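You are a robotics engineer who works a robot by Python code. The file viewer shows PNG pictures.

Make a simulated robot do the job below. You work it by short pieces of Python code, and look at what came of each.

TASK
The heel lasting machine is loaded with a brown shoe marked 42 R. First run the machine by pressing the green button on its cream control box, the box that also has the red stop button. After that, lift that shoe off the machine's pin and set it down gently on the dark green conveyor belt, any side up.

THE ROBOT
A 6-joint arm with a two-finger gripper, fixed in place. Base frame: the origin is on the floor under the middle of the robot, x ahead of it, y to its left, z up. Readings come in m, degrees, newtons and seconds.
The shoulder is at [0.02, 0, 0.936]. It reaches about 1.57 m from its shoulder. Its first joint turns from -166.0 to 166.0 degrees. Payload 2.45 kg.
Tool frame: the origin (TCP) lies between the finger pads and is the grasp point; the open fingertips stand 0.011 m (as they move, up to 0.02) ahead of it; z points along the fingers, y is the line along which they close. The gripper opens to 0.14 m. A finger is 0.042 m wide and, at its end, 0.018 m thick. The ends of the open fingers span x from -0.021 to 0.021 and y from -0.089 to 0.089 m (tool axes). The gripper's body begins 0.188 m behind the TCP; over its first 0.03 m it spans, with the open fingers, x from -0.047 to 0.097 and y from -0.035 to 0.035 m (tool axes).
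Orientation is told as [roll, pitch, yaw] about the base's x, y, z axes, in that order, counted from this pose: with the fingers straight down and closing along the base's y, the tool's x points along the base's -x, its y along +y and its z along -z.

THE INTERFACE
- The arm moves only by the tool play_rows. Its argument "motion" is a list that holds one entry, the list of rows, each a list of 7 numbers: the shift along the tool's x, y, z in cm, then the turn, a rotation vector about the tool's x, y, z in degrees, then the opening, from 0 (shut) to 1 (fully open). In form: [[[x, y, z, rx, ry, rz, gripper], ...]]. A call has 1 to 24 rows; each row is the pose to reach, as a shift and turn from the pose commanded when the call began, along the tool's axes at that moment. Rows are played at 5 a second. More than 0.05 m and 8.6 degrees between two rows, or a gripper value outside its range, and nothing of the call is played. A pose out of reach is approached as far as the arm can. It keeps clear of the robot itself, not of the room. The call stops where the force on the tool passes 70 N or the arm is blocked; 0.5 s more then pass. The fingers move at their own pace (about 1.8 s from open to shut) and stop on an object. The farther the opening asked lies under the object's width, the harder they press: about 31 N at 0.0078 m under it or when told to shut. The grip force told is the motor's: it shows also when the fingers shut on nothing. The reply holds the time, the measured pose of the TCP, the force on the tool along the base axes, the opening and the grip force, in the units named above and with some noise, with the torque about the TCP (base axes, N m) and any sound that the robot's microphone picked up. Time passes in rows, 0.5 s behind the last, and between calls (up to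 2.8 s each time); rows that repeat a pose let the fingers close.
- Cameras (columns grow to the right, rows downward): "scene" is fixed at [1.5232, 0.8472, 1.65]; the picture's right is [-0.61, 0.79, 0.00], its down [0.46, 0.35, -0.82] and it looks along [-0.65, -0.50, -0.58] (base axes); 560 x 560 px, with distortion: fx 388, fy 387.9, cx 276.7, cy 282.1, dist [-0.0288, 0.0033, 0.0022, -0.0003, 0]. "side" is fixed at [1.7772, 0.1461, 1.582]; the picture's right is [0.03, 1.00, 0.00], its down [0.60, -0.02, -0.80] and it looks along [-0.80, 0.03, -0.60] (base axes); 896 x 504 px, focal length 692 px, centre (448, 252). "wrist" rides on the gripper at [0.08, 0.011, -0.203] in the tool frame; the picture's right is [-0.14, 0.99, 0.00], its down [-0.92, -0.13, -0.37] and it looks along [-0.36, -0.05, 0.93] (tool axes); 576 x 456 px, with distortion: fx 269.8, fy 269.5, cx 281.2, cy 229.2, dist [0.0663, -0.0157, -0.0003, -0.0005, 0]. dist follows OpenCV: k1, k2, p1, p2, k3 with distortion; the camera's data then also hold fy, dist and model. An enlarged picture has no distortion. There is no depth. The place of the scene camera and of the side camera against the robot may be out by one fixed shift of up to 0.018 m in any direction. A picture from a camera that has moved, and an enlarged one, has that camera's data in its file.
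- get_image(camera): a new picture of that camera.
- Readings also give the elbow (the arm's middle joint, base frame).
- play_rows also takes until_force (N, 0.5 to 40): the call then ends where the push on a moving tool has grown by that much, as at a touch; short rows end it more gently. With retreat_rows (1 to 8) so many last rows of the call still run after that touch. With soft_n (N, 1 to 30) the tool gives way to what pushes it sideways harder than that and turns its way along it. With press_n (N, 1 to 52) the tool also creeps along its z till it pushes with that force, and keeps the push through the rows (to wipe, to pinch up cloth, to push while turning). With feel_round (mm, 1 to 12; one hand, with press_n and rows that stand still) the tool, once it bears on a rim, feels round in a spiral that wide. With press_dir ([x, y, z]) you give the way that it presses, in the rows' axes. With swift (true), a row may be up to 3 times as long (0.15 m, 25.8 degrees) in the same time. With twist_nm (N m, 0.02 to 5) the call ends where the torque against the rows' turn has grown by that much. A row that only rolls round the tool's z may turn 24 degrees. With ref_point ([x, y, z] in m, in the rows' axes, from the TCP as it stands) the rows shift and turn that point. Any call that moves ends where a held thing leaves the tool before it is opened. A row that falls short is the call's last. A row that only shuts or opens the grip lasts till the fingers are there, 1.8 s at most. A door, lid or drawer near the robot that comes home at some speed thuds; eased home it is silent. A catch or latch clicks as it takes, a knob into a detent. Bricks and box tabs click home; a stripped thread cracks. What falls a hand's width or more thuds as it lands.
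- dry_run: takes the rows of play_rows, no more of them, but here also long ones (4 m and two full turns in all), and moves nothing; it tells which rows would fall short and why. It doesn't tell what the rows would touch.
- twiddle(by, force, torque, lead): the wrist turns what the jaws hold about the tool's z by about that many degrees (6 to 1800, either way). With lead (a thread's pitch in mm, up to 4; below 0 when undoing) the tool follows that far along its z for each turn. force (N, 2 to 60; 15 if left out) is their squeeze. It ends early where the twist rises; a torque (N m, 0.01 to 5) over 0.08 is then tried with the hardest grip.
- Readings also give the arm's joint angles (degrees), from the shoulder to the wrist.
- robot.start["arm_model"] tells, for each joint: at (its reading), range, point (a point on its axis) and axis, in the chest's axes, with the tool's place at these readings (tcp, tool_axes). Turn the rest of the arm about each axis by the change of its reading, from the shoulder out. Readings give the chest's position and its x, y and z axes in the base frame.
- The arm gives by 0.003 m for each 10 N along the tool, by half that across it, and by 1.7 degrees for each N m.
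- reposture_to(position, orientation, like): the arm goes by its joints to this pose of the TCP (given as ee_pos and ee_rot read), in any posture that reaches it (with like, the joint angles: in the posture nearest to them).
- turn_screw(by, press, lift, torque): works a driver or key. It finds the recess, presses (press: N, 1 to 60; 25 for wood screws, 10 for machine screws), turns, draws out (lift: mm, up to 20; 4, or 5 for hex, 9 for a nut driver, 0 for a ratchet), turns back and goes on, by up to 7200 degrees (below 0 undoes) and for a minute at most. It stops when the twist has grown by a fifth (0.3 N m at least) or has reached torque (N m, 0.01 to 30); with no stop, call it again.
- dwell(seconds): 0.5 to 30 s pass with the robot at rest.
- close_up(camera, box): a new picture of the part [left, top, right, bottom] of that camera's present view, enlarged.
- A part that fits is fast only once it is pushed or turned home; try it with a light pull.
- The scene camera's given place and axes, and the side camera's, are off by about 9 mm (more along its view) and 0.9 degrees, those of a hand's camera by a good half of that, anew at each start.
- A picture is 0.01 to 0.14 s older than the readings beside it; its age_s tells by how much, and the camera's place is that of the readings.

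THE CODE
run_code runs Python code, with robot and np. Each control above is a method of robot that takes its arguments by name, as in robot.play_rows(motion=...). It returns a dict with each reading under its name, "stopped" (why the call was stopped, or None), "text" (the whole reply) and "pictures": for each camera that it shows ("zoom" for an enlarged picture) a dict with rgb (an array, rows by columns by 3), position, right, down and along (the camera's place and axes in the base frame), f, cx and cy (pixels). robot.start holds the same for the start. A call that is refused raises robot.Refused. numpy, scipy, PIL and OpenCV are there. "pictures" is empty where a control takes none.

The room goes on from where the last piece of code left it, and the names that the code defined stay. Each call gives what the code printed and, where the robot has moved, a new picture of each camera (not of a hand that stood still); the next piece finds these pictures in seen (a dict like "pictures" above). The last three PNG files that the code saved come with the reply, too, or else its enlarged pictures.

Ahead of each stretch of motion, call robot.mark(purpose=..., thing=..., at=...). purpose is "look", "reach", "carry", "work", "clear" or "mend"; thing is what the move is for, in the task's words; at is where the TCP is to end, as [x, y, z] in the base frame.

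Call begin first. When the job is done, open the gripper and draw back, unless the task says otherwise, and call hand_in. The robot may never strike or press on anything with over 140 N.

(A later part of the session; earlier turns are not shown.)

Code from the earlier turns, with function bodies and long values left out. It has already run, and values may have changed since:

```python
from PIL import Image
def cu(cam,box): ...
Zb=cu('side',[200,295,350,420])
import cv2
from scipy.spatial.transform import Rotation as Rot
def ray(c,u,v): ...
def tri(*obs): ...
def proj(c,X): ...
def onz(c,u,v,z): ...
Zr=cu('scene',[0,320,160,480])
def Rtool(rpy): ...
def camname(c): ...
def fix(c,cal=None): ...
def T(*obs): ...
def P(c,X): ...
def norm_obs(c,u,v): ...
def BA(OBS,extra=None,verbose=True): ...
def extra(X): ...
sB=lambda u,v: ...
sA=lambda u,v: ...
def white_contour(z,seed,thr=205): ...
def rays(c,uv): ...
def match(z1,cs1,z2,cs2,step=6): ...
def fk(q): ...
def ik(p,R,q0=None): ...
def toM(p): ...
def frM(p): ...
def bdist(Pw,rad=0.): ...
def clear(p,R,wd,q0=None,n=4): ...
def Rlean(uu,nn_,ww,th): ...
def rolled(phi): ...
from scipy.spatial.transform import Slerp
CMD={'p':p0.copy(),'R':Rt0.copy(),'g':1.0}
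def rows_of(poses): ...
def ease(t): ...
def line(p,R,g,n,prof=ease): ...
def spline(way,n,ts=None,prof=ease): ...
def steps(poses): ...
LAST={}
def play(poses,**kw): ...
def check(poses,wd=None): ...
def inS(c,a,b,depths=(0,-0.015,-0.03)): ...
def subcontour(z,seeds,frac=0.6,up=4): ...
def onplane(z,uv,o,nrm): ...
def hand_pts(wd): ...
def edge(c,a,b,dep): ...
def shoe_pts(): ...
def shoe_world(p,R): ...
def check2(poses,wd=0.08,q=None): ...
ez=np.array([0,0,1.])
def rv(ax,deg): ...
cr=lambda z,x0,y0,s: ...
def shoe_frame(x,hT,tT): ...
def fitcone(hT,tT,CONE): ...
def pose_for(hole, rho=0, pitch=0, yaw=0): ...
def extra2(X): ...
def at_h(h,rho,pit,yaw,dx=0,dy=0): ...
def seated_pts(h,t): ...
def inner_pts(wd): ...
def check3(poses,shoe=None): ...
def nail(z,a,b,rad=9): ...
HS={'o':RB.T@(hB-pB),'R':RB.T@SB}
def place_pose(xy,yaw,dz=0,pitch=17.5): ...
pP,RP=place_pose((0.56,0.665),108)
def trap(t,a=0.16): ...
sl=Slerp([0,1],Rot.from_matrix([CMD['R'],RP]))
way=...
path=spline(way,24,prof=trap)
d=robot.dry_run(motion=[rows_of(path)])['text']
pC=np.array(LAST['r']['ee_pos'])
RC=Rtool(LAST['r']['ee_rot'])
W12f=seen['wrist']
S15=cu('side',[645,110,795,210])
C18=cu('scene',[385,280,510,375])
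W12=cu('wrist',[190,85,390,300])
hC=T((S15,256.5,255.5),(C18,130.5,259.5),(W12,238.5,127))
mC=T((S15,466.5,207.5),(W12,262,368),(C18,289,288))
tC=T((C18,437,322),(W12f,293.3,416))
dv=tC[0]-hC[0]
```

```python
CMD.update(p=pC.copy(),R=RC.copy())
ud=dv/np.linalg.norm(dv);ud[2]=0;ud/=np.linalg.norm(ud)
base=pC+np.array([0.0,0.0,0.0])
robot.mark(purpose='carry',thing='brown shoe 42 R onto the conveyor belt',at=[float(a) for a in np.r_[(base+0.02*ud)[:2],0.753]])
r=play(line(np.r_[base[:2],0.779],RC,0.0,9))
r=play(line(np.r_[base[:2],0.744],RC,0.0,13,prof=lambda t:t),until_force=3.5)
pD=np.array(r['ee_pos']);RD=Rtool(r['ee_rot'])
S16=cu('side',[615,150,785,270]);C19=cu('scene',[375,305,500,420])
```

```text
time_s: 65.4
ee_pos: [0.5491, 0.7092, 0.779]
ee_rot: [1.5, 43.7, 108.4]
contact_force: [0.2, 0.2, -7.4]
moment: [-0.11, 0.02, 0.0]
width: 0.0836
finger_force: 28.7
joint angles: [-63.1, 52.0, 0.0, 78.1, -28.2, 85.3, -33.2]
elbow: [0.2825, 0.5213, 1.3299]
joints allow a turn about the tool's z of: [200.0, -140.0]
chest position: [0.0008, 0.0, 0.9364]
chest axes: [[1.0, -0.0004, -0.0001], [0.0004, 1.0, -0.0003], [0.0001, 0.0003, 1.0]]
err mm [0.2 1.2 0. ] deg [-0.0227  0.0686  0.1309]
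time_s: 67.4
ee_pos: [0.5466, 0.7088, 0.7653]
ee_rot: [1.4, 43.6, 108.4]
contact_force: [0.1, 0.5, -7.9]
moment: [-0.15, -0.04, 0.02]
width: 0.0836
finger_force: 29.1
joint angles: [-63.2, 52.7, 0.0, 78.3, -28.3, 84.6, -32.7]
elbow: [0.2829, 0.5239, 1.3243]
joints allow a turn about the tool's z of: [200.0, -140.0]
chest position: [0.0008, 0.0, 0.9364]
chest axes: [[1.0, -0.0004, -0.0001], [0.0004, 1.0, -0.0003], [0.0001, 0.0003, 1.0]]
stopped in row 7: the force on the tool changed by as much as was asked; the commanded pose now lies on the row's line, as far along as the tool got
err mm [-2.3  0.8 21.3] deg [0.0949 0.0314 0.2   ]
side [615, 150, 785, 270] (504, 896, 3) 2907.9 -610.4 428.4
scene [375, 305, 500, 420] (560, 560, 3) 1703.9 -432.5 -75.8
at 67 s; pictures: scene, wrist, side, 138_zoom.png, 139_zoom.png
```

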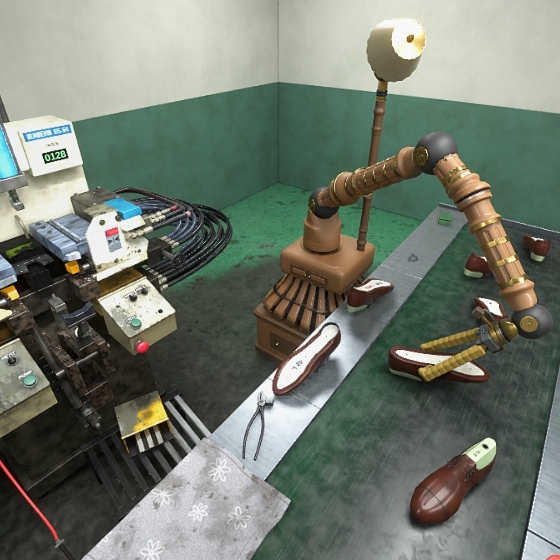

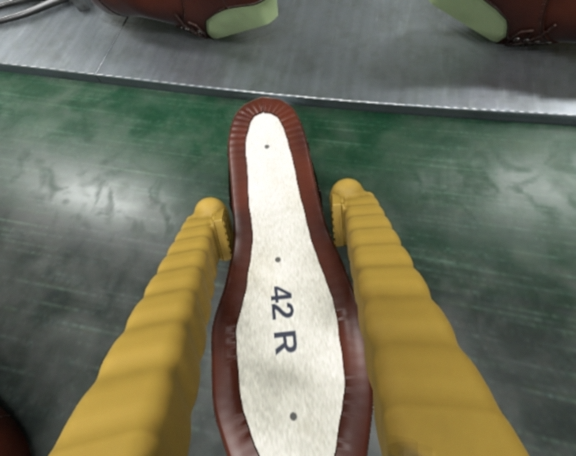

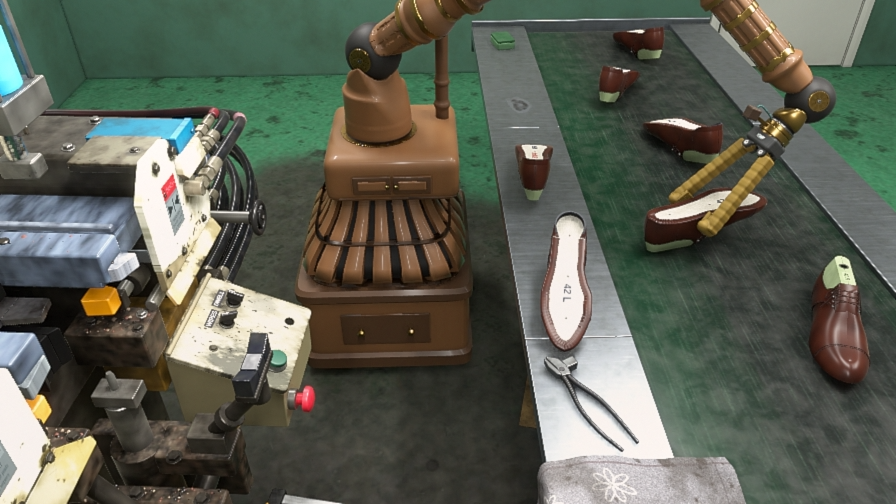

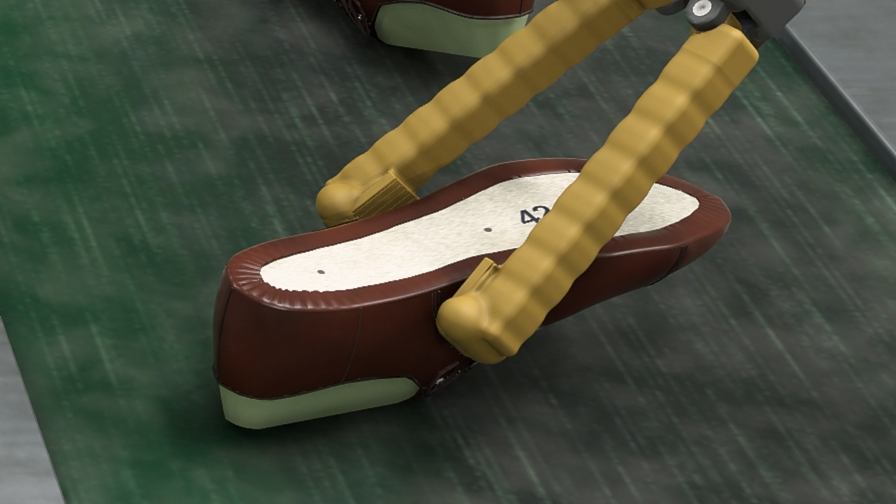

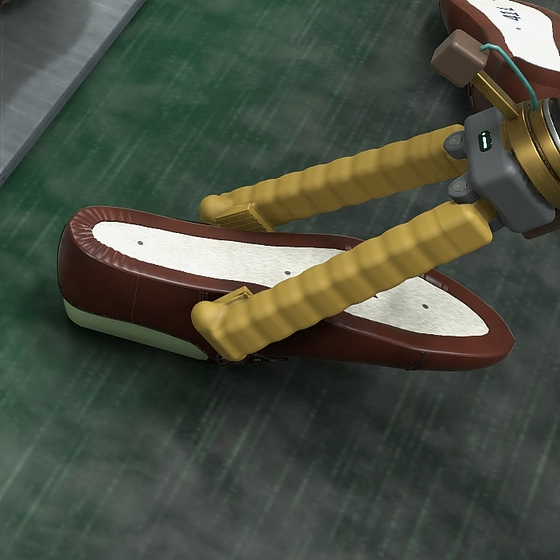

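```python
a0=np.array([0.0235,0.082]);poses=[(pD-np.array([0,0,0.0025]),RD,0.0)]
for ang in np.linspace(0,18,11)[1:]:
    c,s=np.cos(np.radians(ang)),np.sin(np.radians(ang));a=np.array([a0[0]*c+a0[1]*s,-a0[0]*s+a0[1]*c])-a0
    poses.append((pD+ud*a[0]+ez*(a[1]-0.0035),RD,0.0))
r=play(poses,until_force=13)
pE=np.array(r['ee_pos']);RE=Rtool(r['ee_rot'])
S17=cu('side',[615,150,785,270]);C20=cu('scene',[375,305,500,420])
```

```text
time_s: 70.0
ee_pos: [0.5412, 0.7321, 0.7518]
ee_rot: [1.2, 43.8, 108.3]
contact_force: [1.2, -1.2, -4.4]
moment: [-0.2, -0.11, 0.01]
width: 0.0836
finger_force: 28.5
joint angles: [-64.1, 54.6, 0.0, 75.7, -27.8, 85.6, -32.3]
elbow: [0.2811, 0.5409, 1.3]
joints allow a turn about the tool's z of: [200.0, -140.0]
chest position: [0.0008, 0.0, 0.9364]
chest axes: [[1.0, -0.0004, -0.0001], [0.0004, 1.0, -0.0002], [0.0001, 0.0002, 1.0]]
err mm [1.897  0.2377 1.2753] deg [-0.1443 -0.2002  0.0382]
side [615, 150, 785, 270] (504, 896, 3) 2907.9 -610.4 428.4
scene [375, 305, 500, 420] (560, 560, 3) 1703.9 -432.5 -75.8
at 70 s; pictures: scene, wrist, side, 142_zoom.png, 143_zoom.png
```

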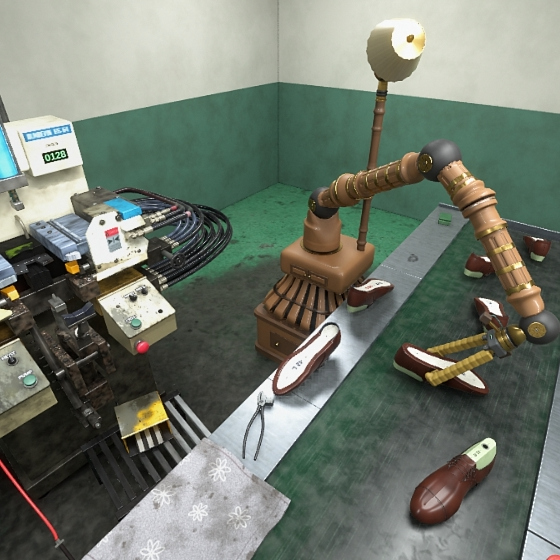

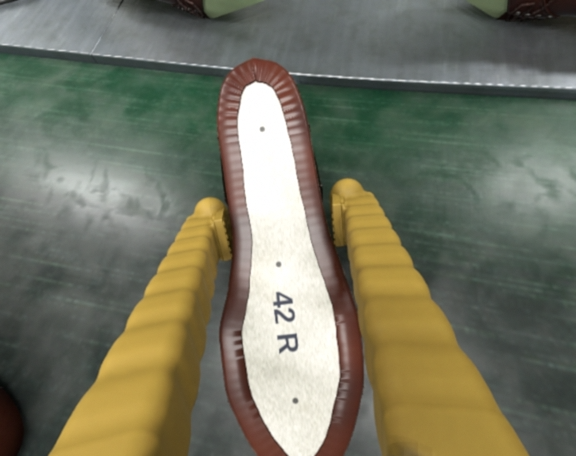

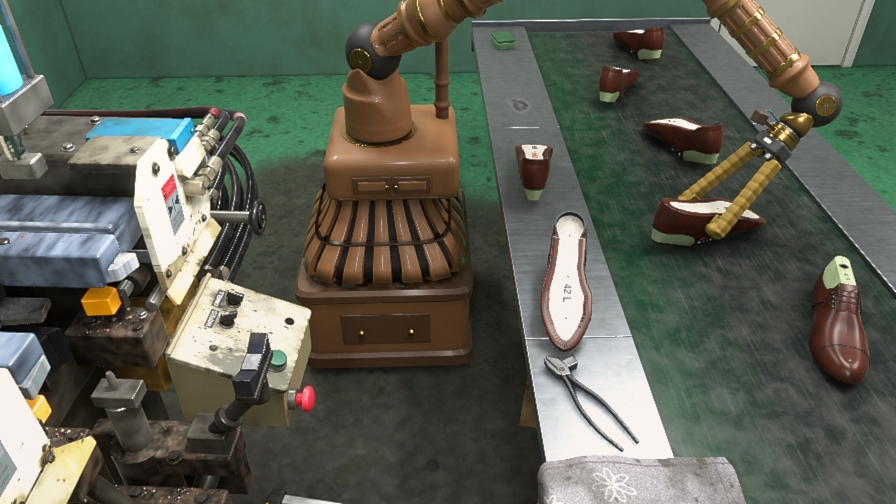

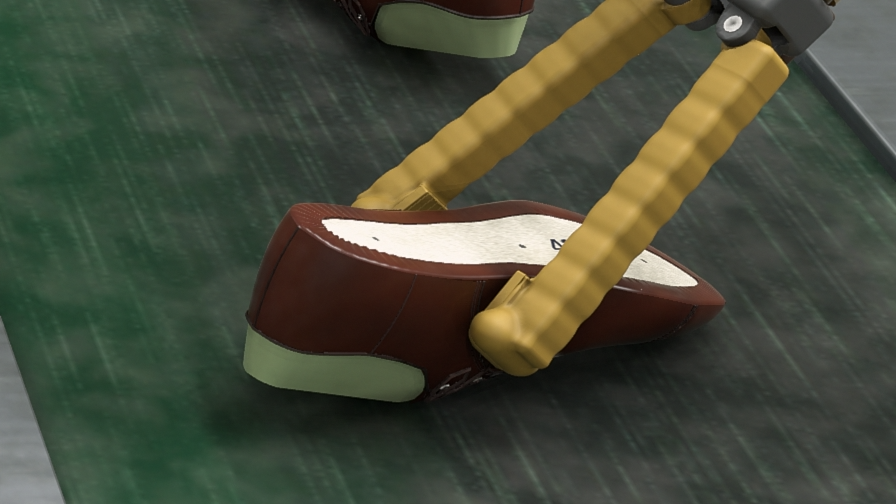

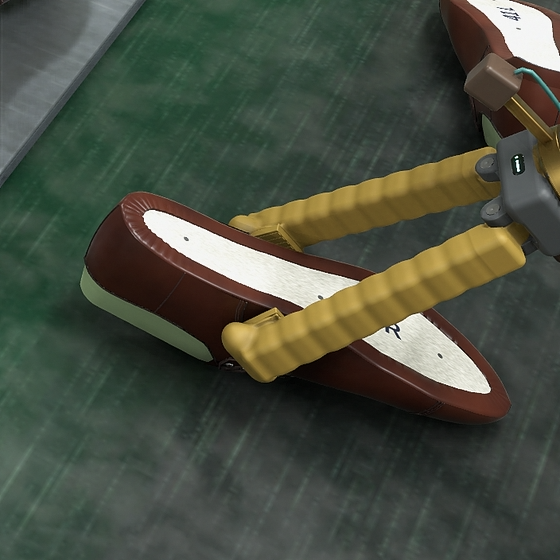

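```python
up=pE+np.array([0,0,0.19])-0.06*RE[:,2]
robot.mark(purpose='clear',thing='brown shoe 42 R on the conveyor belt',at=[float(a) for a in up])
r=play([(CMD['p'],CMD['R'],0.125/0.14)])
assert r['width']>0.118
path=spline([(CMD['p']+np.array([0,0,0.05])-0.012*RE[:,2],CMD['R'],0.97),(up,CMD['R'],1.0)],12)
r=play(path)
S18=cu('side',[615,150,785,270]);C21=cu('scene',[375,305,500,420])
```

```text
time_s: 71.8
ee_pos: [0.5414, 0.7326, 0.7518]
ee_rot: [1.3, 43.8, 108.3]
contact_force: [0.5, -0.4, -0.1]
mean force: [-0.17, 0.25, -1.22]
moment: [0.0, 0.03, 0.02]
width: 0.1249
finger_force: 0.0
joint angles: [-64.1, 54.7, 0.0, 75.5, -27.8, 85.7, -32.4]
elbow: [0.2822, 0.5401, 1.2995]
joints allow a turn about the tool's z of: [200.0, -140.0]
chest position: [0.0008, 0.0, 0.9364]
chest axes: [[1.0, -0.0004, -0.0001], [0.0004, 1.0, -0.0002], [0.0001, 0.0002, 1.0]]
err mm [2.097  0.7377 1.2753] deg [-0.1671 -0.1316 -0.0309]
time_s: 74.8
ee_pos: [0.5303, 0.7724, 0.9851]
ee_rot: [1.8, 43.7, 108.3]
contact_force: [1.3, -0.1, 0.1]
moment: [0.0, 0.0, -0.01]
width: 0.1397
finger_force: 0.0
joint angles: [-65.4, 47.9, 0.0, 63.2, -27.3, 103.3, -40.3]
elbow: [0.2498, 0.5022, 1.3723]
joints allow a turn about the tool's z of: [210.0, -130.0]
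chest position: [0.0008, 0.0, 0.9364]
chest axes: [[1.0, -0.0004, -0.0001], [0.0004, 1.0, -0.0002], [0.0001, 0.0002, 1.0]]
err mm [0.9438 0.4858 0.0039] deg [-0.186   0.2432 -0.3761]
side [615, 150, 785, 270] (504, 896, 3) 2907.9 -610.4 428.4
scene [375, 305, 500, 420] (560, 560, 3) 1703.9 -432.5 -75.8
at 75 s; pictures: scene, wrist, side, 147_zoom.png, 148_zoom.png
```

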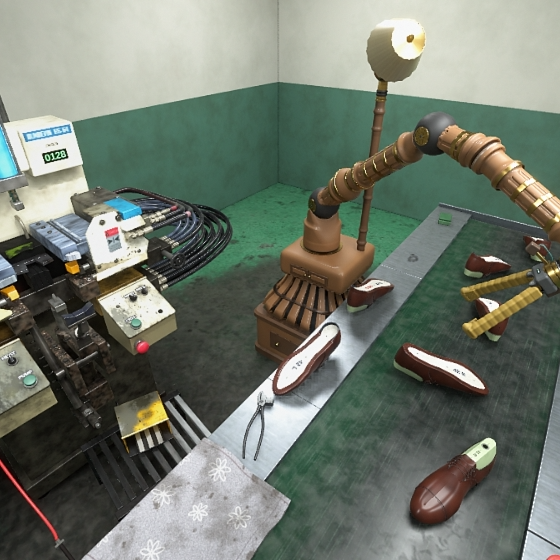

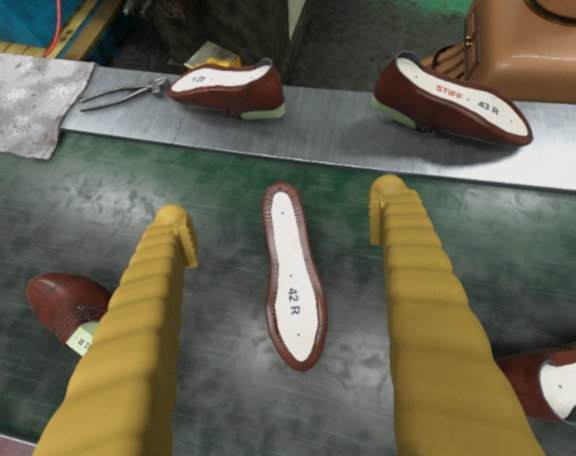

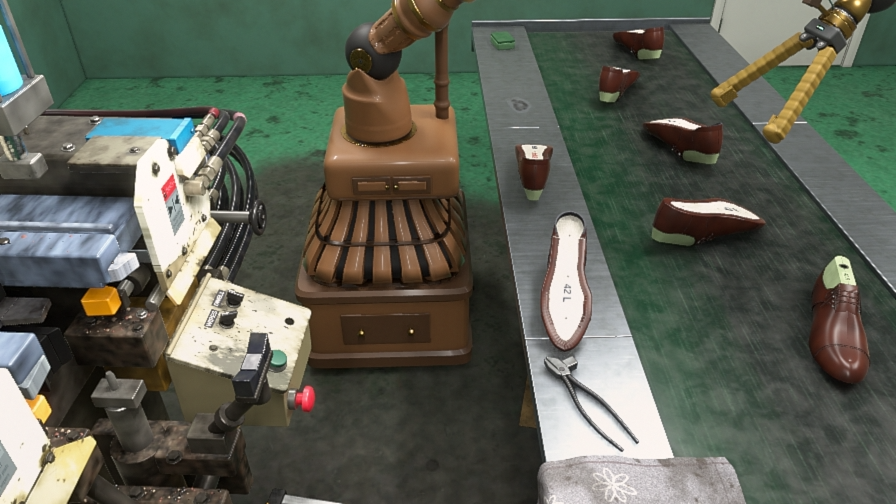

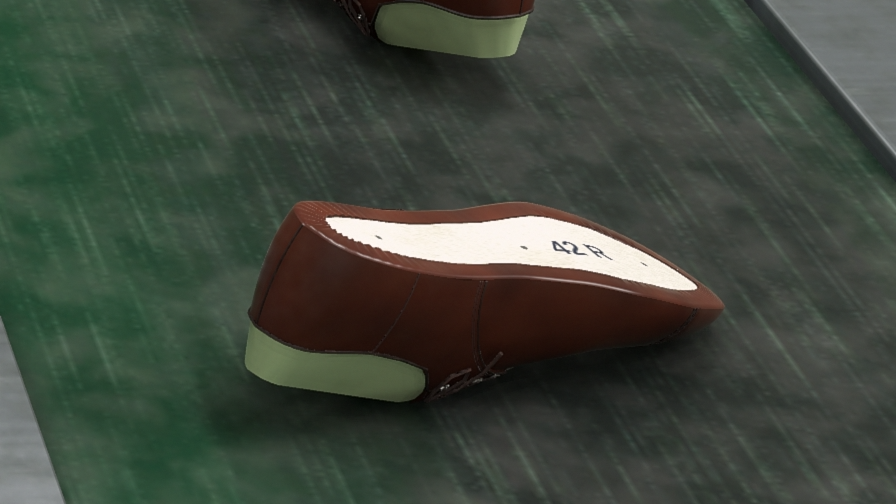

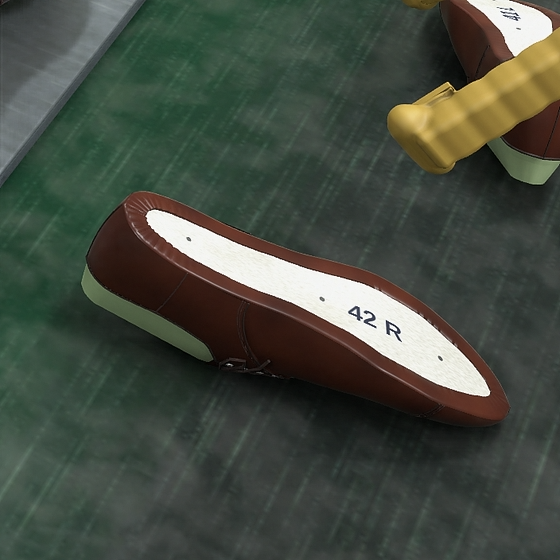

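```python
Zb2=cu('side',[200,295,350,420]);Zr2=cu('scene',[0,320,160,480])
o=Image.new('RGB',(1120,1064))
o.paste(Image.fromarray(Zb['rgb']).crop((130,0,690,504)),(0,0));o.paste(Image.fromarray(Zb2['rgb']).crop((130,0,690,504)),(560,0))
o.paste(Image.fromarray(Zr['rgb']),(0,504));o.paste(Image.fromarray(Zr2['rgb']),(560,504));o.save('cmp.png')
a=cv2.GaussianBlur(robot.start['pictures']['side']['rgb'],(5,5),0).astype(int);b=cv2.GaussianBlur(seen['side']['rgb'],(5,5),0).astype(int)
Image.fromarray(np.clip(np.abs(a-b).max(2)*4,0,255).astype(np.uint8)).save('diff.png')
print(T((S18,379,237),(C21,188.5,239))[0],T((S18,643,264),(C21,440.5,358.5))[0])
```

```text
side [200, 295, 350, 420] (504, 896, 3) 2791.6 1145.5 -173.4
scene [0, 320, 160, 480] (560, 560, 3) 1318.5 957.4 -126.0
[0.5636 0.6804 0.7923] [0.5076 0.8522 0.7338]
at 75 s; pictures: cmp.png, diff.png
```

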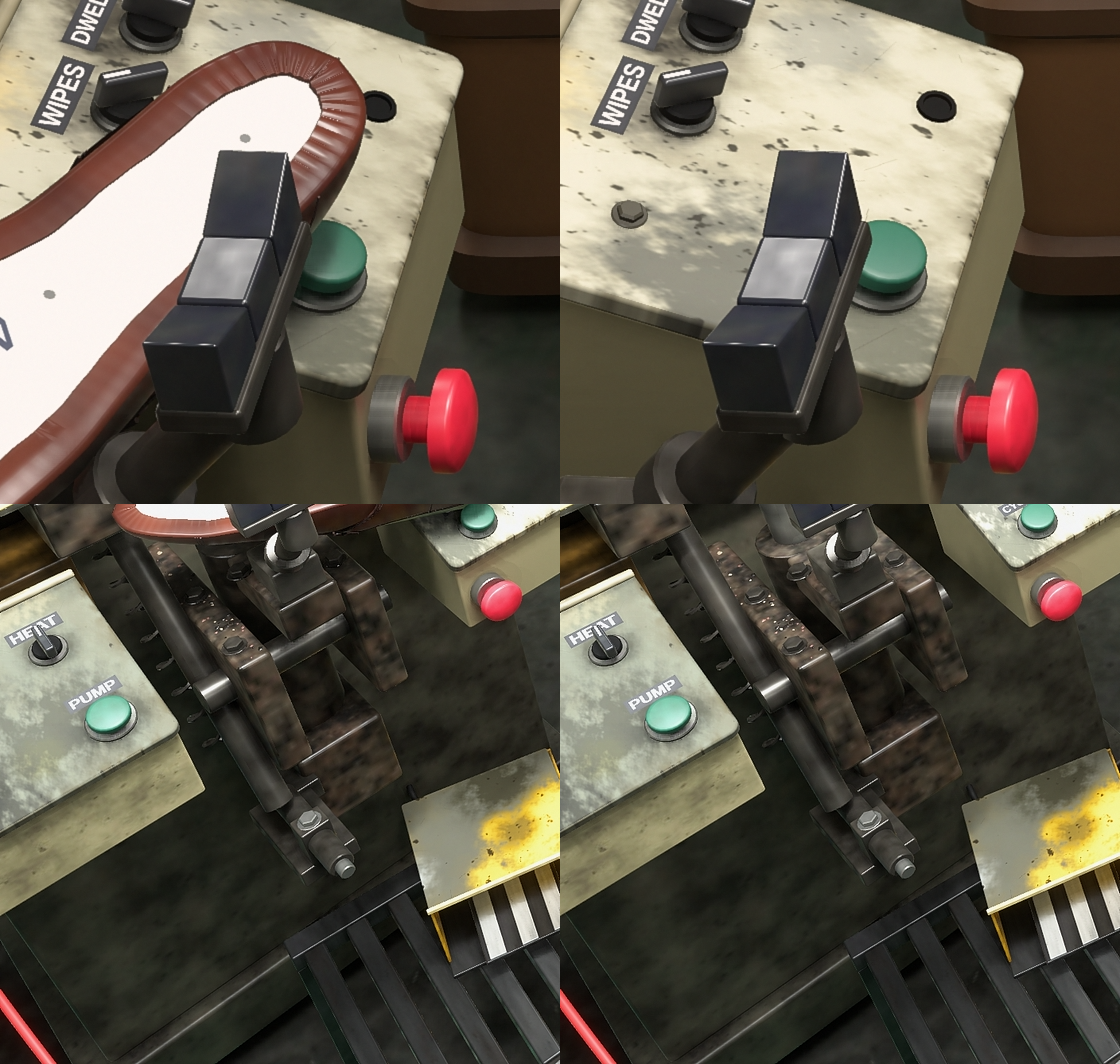

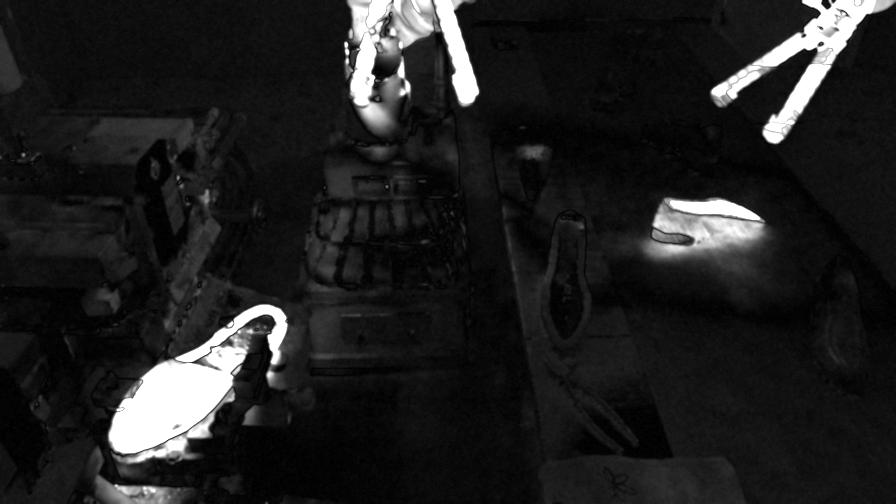

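Request:
hand_in()

```text
Handed in.
```

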